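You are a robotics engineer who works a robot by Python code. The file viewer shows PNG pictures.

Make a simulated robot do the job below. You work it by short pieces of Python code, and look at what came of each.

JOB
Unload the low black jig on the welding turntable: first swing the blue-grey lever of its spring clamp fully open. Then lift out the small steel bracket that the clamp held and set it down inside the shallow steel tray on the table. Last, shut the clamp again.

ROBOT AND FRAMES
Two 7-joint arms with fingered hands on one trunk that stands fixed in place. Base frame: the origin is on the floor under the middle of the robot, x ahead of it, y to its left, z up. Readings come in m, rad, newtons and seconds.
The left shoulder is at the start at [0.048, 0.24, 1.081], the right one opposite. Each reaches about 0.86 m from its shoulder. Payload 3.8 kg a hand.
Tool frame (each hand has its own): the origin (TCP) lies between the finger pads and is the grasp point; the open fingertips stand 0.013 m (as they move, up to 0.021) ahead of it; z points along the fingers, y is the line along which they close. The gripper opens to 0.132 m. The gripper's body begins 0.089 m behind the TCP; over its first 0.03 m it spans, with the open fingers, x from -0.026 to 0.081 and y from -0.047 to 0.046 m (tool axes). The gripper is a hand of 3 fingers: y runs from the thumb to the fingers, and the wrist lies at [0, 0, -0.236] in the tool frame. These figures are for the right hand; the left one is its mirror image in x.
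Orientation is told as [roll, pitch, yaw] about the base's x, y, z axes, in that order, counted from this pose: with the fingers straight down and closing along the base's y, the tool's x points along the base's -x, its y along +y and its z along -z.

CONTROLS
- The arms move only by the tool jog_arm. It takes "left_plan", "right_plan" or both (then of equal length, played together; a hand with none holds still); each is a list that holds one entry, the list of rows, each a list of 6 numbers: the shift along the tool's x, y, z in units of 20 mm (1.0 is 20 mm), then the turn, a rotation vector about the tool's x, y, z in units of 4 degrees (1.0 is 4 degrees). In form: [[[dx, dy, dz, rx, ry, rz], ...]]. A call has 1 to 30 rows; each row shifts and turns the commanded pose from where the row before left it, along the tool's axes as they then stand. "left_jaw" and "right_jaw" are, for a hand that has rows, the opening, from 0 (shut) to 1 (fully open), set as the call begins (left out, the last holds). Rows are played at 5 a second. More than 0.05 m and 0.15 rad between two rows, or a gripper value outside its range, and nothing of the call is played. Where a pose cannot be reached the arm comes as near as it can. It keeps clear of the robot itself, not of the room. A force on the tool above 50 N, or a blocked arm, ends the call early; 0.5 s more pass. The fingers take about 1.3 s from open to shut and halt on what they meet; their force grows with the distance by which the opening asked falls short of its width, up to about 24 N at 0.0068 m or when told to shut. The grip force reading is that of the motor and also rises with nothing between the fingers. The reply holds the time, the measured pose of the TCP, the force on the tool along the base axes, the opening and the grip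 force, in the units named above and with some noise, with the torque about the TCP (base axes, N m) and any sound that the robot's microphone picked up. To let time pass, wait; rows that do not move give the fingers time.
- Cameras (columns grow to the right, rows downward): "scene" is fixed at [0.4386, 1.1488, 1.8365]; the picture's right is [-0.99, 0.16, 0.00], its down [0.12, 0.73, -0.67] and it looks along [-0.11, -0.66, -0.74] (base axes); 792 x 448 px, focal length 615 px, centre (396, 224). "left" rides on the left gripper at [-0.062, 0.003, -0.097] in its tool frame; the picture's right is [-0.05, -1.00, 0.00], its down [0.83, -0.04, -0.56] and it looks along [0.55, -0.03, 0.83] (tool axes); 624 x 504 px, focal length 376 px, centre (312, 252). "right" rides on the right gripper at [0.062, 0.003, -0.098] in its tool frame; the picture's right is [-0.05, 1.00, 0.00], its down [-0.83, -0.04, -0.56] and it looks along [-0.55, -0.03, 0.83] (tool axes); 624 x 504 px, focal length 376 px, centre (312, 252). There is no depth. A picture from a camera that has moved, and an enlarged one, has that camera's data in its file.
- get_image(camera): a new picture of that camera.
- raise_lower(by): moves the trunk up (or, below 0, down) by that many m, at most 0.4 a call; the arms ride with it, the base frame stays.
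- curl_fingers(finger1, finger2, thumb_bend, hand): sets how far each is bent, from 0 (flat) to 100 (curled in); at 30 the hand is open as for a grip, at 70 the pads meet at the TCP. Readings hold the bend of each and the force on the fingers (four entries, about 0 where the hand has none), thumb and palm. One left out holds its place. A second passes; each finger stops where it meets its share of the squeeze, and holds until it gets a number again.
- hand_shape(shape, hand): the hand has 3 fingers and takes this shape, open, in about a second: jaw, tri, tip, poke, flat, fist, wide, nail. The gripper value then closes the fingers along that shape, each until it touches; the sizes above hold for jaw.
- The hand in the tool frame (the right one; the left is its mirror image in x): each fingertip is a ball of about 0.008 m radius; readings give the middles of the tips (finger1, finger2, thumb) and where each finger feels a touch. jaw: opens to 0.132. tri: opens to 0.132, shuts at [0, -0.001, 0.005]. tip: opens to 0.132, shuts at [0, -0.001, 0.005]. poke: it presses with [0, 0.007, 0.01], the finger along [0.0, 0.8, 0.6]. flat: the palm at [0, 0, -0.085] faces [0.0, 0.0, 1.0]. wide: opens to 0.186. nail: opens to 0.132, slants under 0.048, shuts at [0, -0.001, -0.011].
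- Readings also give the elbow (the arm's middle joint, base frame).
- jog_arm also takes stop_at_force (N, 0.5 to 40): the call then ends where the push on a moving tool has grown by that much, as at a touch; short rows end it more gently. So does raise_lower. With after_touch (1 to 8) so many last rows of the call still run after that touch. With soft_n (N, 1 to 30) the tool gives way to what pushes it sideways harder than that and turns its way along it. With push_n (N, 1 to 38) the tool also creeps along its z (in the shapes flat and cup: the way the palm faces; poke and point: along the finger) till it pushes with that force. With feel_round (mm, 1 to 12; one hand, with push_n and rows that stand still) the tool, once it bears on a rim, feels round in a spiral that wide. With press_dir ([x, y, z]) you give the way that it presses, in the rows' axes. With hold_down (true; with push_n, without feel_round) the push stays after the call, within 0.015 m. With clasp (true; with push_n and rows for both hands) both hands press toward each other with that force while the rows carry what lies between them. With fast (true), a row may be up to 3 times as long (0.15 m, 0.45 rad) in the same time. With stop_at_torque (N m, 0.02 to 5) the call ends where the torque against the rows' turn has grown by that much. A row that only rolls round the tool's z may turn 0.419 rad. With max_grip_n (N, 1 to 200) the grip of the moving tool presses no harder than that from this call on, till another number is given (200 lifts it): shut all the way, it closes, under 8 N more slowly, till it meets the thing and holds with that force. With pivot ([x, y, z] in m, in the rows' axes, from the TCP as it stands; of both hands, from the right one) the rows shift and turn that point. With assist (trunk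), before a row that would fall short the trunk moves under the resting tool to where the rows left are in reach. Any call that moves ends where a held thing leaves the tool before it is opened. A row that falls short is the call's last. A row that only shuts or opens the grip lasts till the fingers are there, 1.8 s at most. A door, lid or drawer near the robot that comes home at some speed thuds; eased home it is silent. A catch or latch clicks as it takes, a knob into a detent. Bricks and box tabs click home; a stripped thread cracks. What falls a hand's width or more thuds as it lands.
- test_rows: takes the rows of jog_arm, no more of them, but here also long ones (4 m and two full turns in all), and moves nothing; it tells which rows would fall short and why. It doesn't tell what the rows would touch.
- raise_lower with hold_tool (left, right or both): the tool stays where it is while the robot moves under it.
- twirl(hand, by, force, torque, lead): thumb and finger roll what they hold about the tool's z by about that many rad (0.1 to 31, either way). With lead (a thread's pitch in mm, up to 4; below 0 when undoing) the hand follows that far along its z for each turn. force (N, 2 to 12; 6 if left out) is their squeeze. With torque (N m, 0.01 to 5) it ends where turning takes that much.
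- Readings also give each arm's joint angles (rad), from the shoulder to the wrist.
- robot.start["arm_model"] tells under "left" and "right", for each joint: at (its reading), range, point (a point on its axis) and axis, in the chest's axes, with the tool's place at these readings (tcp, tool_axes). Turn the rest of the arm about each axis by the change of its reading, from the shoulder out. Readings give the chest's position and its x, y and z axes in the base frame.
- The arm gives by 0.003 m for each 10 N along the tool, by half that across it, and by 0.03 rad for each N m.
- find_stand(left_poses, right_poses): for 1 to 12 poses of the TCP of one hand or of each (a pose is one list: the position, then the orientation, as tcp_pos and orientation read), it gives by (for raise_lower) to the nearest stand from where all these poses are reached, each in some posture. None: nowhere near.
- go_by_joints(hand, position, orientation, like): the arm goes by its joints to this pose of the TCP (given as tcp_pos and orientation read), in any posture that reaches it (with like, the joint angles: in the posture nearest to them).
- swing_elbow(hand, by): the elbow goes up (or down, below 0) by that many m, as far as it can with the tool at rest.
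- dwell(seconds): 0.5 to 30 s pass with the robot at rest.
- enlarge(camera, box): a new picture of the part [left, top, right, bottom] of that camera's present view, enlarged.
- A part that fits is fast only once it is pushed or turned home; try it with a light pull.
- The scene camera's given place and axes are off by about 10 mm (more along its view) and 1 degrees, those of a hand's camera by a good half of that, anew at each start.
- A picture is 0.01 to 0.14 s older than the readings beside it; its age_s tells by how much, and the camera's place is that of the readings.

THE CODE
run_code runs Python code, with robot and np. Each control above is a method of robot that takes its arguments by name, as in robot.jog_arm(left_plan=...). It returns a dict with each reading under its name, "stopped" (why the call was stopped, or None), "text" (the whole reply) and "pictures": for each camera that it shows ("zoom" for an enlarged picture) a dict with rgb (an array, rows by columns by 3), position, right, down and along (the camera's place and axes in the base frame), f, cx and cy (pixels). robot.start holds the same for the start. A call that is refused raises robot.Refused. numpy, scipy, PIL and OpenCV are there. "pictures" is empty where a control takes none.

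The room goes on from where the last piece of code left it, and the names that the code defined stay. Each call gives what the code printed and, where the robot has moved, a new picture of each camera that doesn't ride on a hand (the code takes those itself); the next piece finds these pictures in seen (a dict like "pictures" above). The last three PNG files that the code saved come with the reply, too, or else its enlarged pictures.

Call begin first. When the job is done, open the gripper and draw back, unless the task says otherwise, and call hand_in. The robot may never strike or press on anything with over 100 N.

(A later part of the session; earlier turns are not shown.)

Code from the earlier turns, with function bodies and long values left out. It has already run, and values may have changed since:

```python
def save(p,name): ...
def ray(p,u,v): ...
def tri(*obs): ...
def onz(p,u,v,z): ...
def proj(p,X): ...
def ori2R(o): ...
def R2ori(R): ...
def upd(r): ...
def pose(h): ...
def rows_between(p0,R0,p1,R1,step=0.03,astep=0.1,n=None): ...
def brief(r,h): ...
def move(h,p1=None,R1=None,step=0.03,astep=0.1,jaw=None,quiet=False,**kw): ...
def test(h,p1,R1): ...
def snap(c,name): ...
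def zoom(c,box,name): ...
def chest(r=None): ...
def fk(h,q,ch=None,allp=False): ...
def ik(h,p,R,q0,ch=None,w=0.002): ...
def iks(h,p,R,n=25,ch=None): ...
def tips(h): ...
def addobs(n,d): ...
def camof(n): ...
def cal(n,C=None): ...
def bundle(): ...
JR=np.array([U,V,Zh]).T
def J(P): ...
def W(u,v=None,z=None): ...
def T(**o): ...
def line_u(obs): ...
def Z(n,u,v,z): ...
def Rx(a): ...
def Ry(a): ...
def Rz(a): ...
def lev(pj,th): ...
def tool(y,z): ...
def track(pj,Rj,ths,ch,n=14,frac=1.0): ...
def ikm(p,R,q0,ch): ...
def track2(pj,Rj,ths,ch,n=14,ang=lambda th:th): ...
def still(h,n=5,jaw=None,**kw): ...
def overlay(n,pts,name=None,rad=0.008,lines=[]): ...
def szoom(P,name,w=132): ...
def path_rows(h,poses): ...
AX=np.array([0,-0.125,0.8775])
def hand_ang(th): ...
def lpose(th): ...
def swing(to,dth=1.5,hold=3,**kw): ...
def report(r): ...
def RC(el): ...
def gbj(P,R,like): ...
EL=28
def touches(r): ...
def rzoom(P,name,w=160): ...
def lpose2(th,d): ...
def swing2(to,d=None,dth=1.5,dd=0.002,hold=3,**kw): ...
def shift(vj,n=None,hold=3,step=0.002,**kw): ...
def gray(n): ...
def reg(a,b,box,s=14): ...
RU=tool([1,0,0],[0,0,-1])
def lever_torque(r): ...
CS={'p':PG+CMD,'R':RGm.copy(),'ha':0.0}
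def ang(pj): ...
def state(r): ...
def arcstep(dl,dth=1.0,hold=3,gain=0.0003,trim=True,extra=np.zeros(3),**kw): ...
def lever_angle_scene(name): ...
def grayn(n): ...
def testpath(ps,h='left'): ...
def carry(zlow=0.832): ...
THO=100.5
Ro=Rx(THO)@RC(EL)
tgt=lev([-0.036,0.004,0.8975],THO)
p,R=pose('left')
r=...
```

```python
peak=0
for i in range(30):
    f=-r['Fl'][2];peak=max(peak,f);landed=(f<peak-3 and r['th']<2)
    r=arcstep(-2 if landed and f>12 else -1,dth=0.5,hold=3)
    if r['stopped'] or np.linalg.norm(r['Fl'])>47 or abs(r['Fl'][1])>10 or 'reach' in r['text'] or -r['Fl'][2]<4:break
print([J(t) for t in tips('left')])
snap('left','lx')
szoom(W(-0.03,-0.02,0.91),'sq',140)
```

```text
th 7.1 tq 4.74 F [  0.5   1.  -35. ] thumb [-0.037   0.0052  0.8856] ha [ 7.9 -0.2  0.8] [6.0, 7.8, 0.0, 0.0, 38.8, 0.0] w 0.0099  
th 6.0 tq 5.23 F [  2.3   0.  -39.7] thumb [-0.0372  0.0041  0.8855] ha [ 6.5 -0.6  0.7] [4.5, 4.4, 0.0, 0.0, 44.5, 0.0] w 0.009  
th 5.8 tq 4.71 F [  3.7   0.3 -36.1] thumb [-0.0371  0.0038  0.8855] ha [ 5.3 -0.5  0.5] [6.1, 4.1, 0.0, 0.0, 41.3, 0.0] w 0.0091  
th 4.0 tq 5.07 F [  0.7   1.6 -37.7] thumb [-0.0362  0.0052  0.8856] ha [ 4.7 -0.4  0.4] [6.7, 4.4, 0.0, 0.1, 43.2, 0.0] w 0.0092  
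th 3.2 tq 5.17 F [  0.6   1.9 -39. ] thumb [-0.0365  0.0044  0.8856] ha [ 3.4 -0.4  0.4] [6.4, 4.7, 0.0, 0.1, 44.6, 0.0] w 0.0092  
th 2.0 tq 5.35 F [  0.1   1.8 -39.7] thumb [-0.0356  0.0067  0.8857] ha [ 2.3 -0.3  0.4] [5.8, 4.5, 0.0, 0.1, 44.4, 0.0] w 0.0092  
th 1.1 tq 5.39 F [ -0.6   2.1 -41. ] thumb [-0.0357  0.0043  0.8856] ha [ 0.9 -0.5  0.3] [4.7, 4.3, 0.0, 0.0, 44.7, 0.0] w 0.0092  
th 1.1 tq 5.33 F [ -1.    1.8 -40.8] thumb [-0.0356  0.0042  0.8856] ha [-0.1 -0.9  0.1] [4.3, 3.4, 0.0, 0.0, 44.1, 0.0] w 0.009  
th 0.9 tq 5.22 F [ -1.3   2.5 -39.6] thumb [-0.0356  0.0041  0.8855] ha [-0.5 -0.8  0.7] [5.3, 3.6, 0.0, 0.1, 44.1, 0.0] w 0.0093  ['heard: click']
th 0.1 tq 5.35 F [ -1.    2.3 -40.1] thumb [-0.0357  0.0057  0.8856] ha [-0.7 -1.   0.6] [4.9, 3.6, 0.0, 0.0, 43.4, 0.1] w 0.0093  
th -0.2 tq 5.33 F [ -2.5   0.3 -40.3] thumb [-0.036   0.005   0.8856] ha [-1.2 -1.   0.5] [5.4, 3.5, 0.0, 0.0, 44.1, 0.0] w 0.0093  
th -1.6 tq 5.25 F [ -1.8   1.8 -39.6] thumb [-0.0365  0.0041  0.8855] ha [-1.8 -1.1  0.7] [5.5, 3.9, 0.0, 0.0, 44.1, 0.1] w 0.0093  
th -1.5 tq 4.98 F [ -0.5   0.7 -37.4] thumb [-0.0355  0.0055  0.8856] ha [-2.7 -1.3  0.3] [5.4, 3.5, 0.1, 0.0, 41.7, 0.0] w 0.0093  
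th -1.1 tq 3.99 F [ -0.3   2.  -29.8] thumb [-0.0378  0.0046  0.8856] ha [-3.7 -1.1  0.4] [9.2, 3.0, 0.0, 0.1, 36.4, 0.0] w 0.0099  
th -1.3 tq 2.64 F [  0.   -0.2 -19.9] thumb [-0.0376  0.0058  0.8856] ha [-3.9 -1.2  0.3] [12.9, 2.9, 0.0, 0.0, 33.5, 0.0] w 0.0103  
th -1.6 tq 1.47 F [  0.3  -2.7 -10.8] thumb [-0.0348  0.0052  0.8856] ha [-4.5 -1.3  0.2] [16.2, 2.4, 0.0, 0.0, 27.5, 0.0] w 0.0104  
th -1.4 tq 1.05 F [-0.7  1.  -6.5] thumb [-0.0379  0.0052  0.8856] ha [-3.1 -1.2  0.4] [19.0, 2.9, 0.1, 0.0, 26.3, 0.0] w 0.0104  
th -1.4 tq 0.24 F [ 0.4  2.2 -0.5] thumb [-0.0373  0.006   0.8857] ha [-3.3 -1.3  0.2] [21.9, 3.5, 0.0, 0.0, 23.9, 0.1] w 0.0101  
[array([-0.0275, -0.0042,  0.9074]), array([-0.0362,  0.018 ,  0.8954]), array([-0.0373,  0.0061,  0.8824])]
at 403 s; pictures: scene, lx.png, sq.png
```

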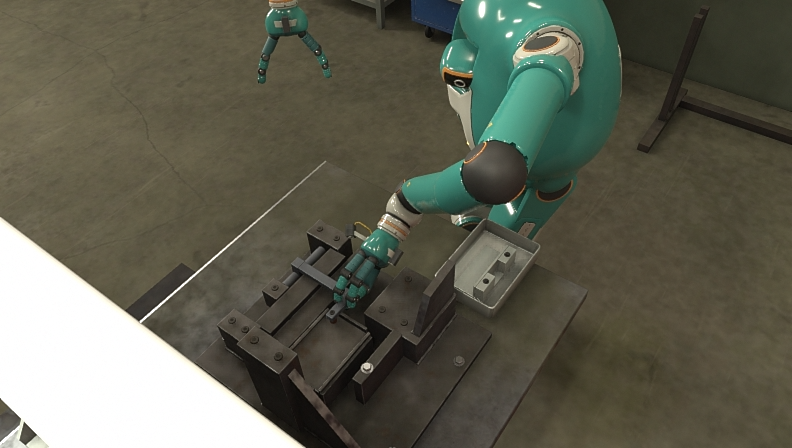

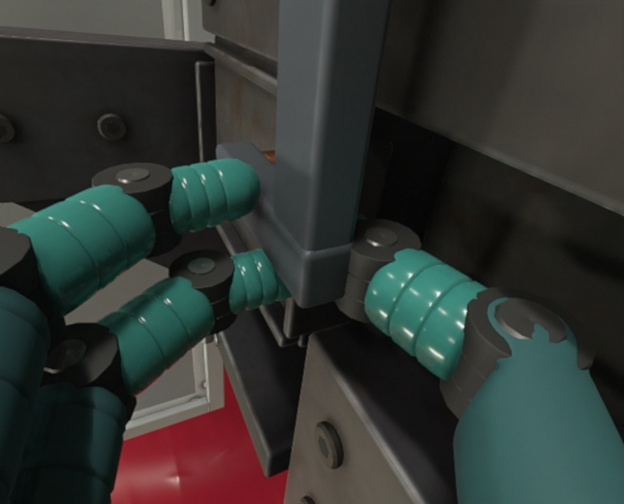

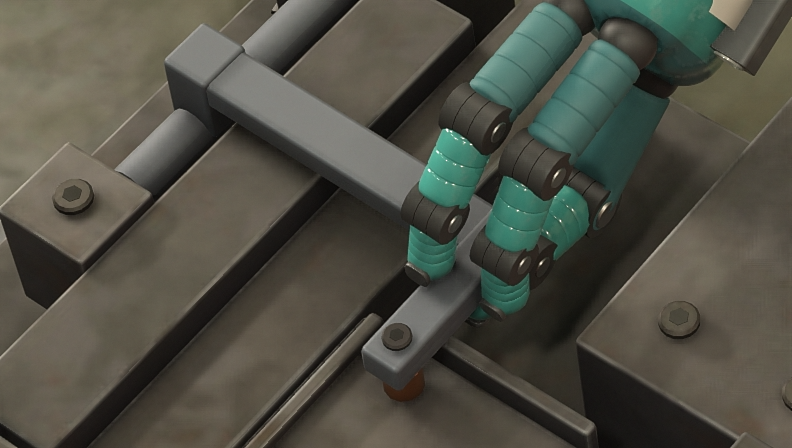

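```python
r=still('left',7,jaw=0.31);print(r['left_finger forces'],[J(t) for t in tips('left')])
p=J(pose('left')[0])
r=move('left',W(-0.078,0.004,0.899),JR@RC(EL),step=0.004,stop_at_force=4)
if not r['stopped']:
    r=move('left',W(-0.075,0.0,0.98),JR@RC(EL),step=0.012)
    testpath([(W(-0.12,-0.02,1.12),JR@Ry(-25)@RU)])
    r=move('left',W(-0.12,-0.02,1.12),JR@Ry(-25)@RU,jaw=1.0)
r=upd(robot.dwell(seconds=2));brief(r,'left')
zoom('scene',[260,230,400,330],'f1')
zoom('scene',[200,190,560,400],'f2')
rzoom(W(-0.01,-0.04,0.89),'rg',120)
print('foot screw px before/after', reg(grayn('Z1'),grayn('f1'),(385,345,420,380),25))
```

```text
left t 406.1 pos [0.4502 0.4698 0.893 ] ori [ 1.11  -0.062 -0.785] F [-0.5, -0.3, -0.6] T [0.02, 0.03, 0.01] w 0.0419 gf 0.0 stop None
[0.0, 0.0, 0.0, 0.0, 0.0, 0.0] [array([-0.021 , -0.0035,  0.9181]), array([-0.0214,  0.0198,  0.9154]), array([-0.048 ,  0.0055,  0.8641])]
left t 408.7 pos [0.4262 0.4389 0.8931] ori [ 1.072  0.006 -0.785] F [1.0, -0.2, 1.0] T [0.02, -0.02, 0.0] w 0.0419 gf 0.0 stop None
left t 410.7 pos [0.4297 0.4394 0.9791] ori [ 1.076 -0.001 -0.795] F [-0.1, 0.8, 0.3] T [0.02, 0.0, 0.01] w 0.0419 gf 0.1 stop None
3 every row is in reach
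left fingertips at the last pose, as now bent (base frame): [[0.439, 0.405, 1.128], [0.422, 0.421, 1.127], [0.392, 0.375, 1.104]]
left t 412.6 pos [0.409  0.3933 1.1186] ori [ 0.439  0.001 -0.788] F [0.8, -0.8, 0.8] T [0.01, 0.0, 0.02] w 0.1307 gf 0.1 stop None
left t 414.6 pos [0.4091 0.3936 1.1184] ori [ 0.439  0.003 -0.787] F [0.9, -0.1, -0.1] T [0.04, -0.02, 0.01] w 0.1307 gf 0.1 stop None
foot screw px before/after (array([2.85, 6.  ]), 0.952)
at 415 s; pictures: scene, f1.png, f2.png, rg.png
```

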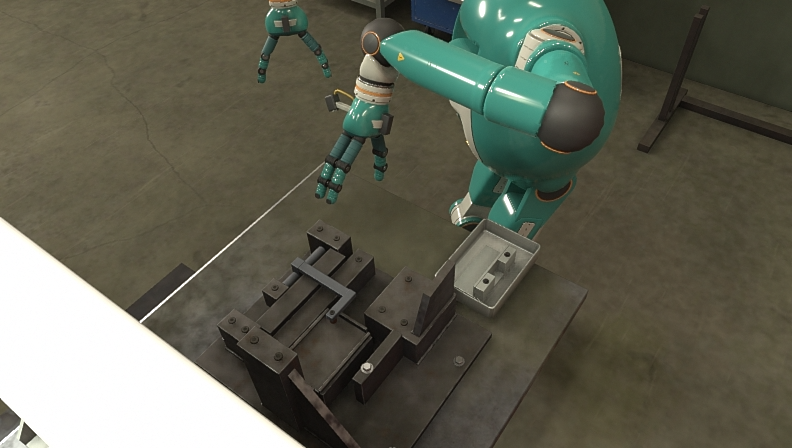

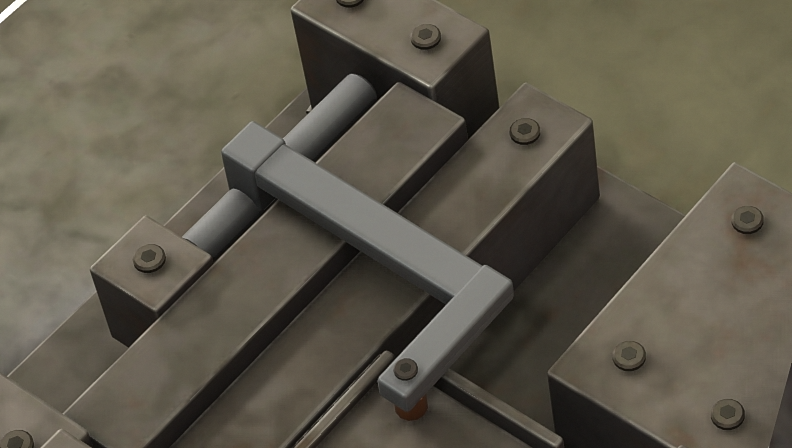

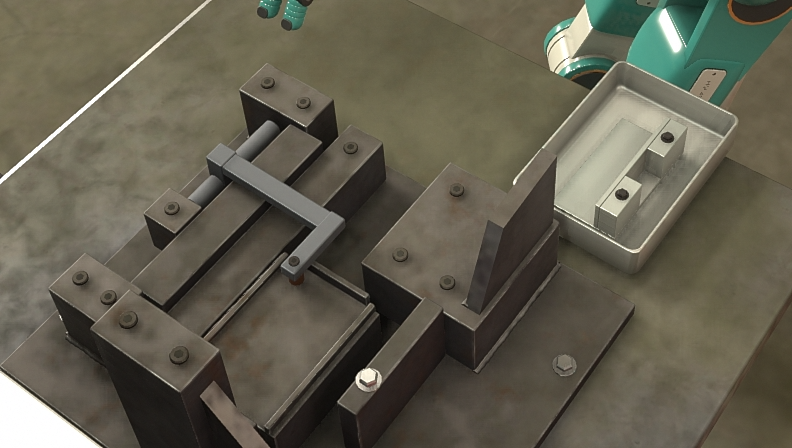

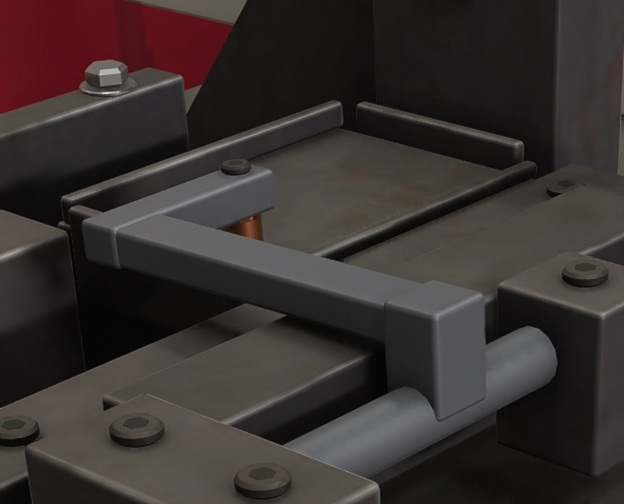

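Request:
hand_in()

```text
Handed in.
```

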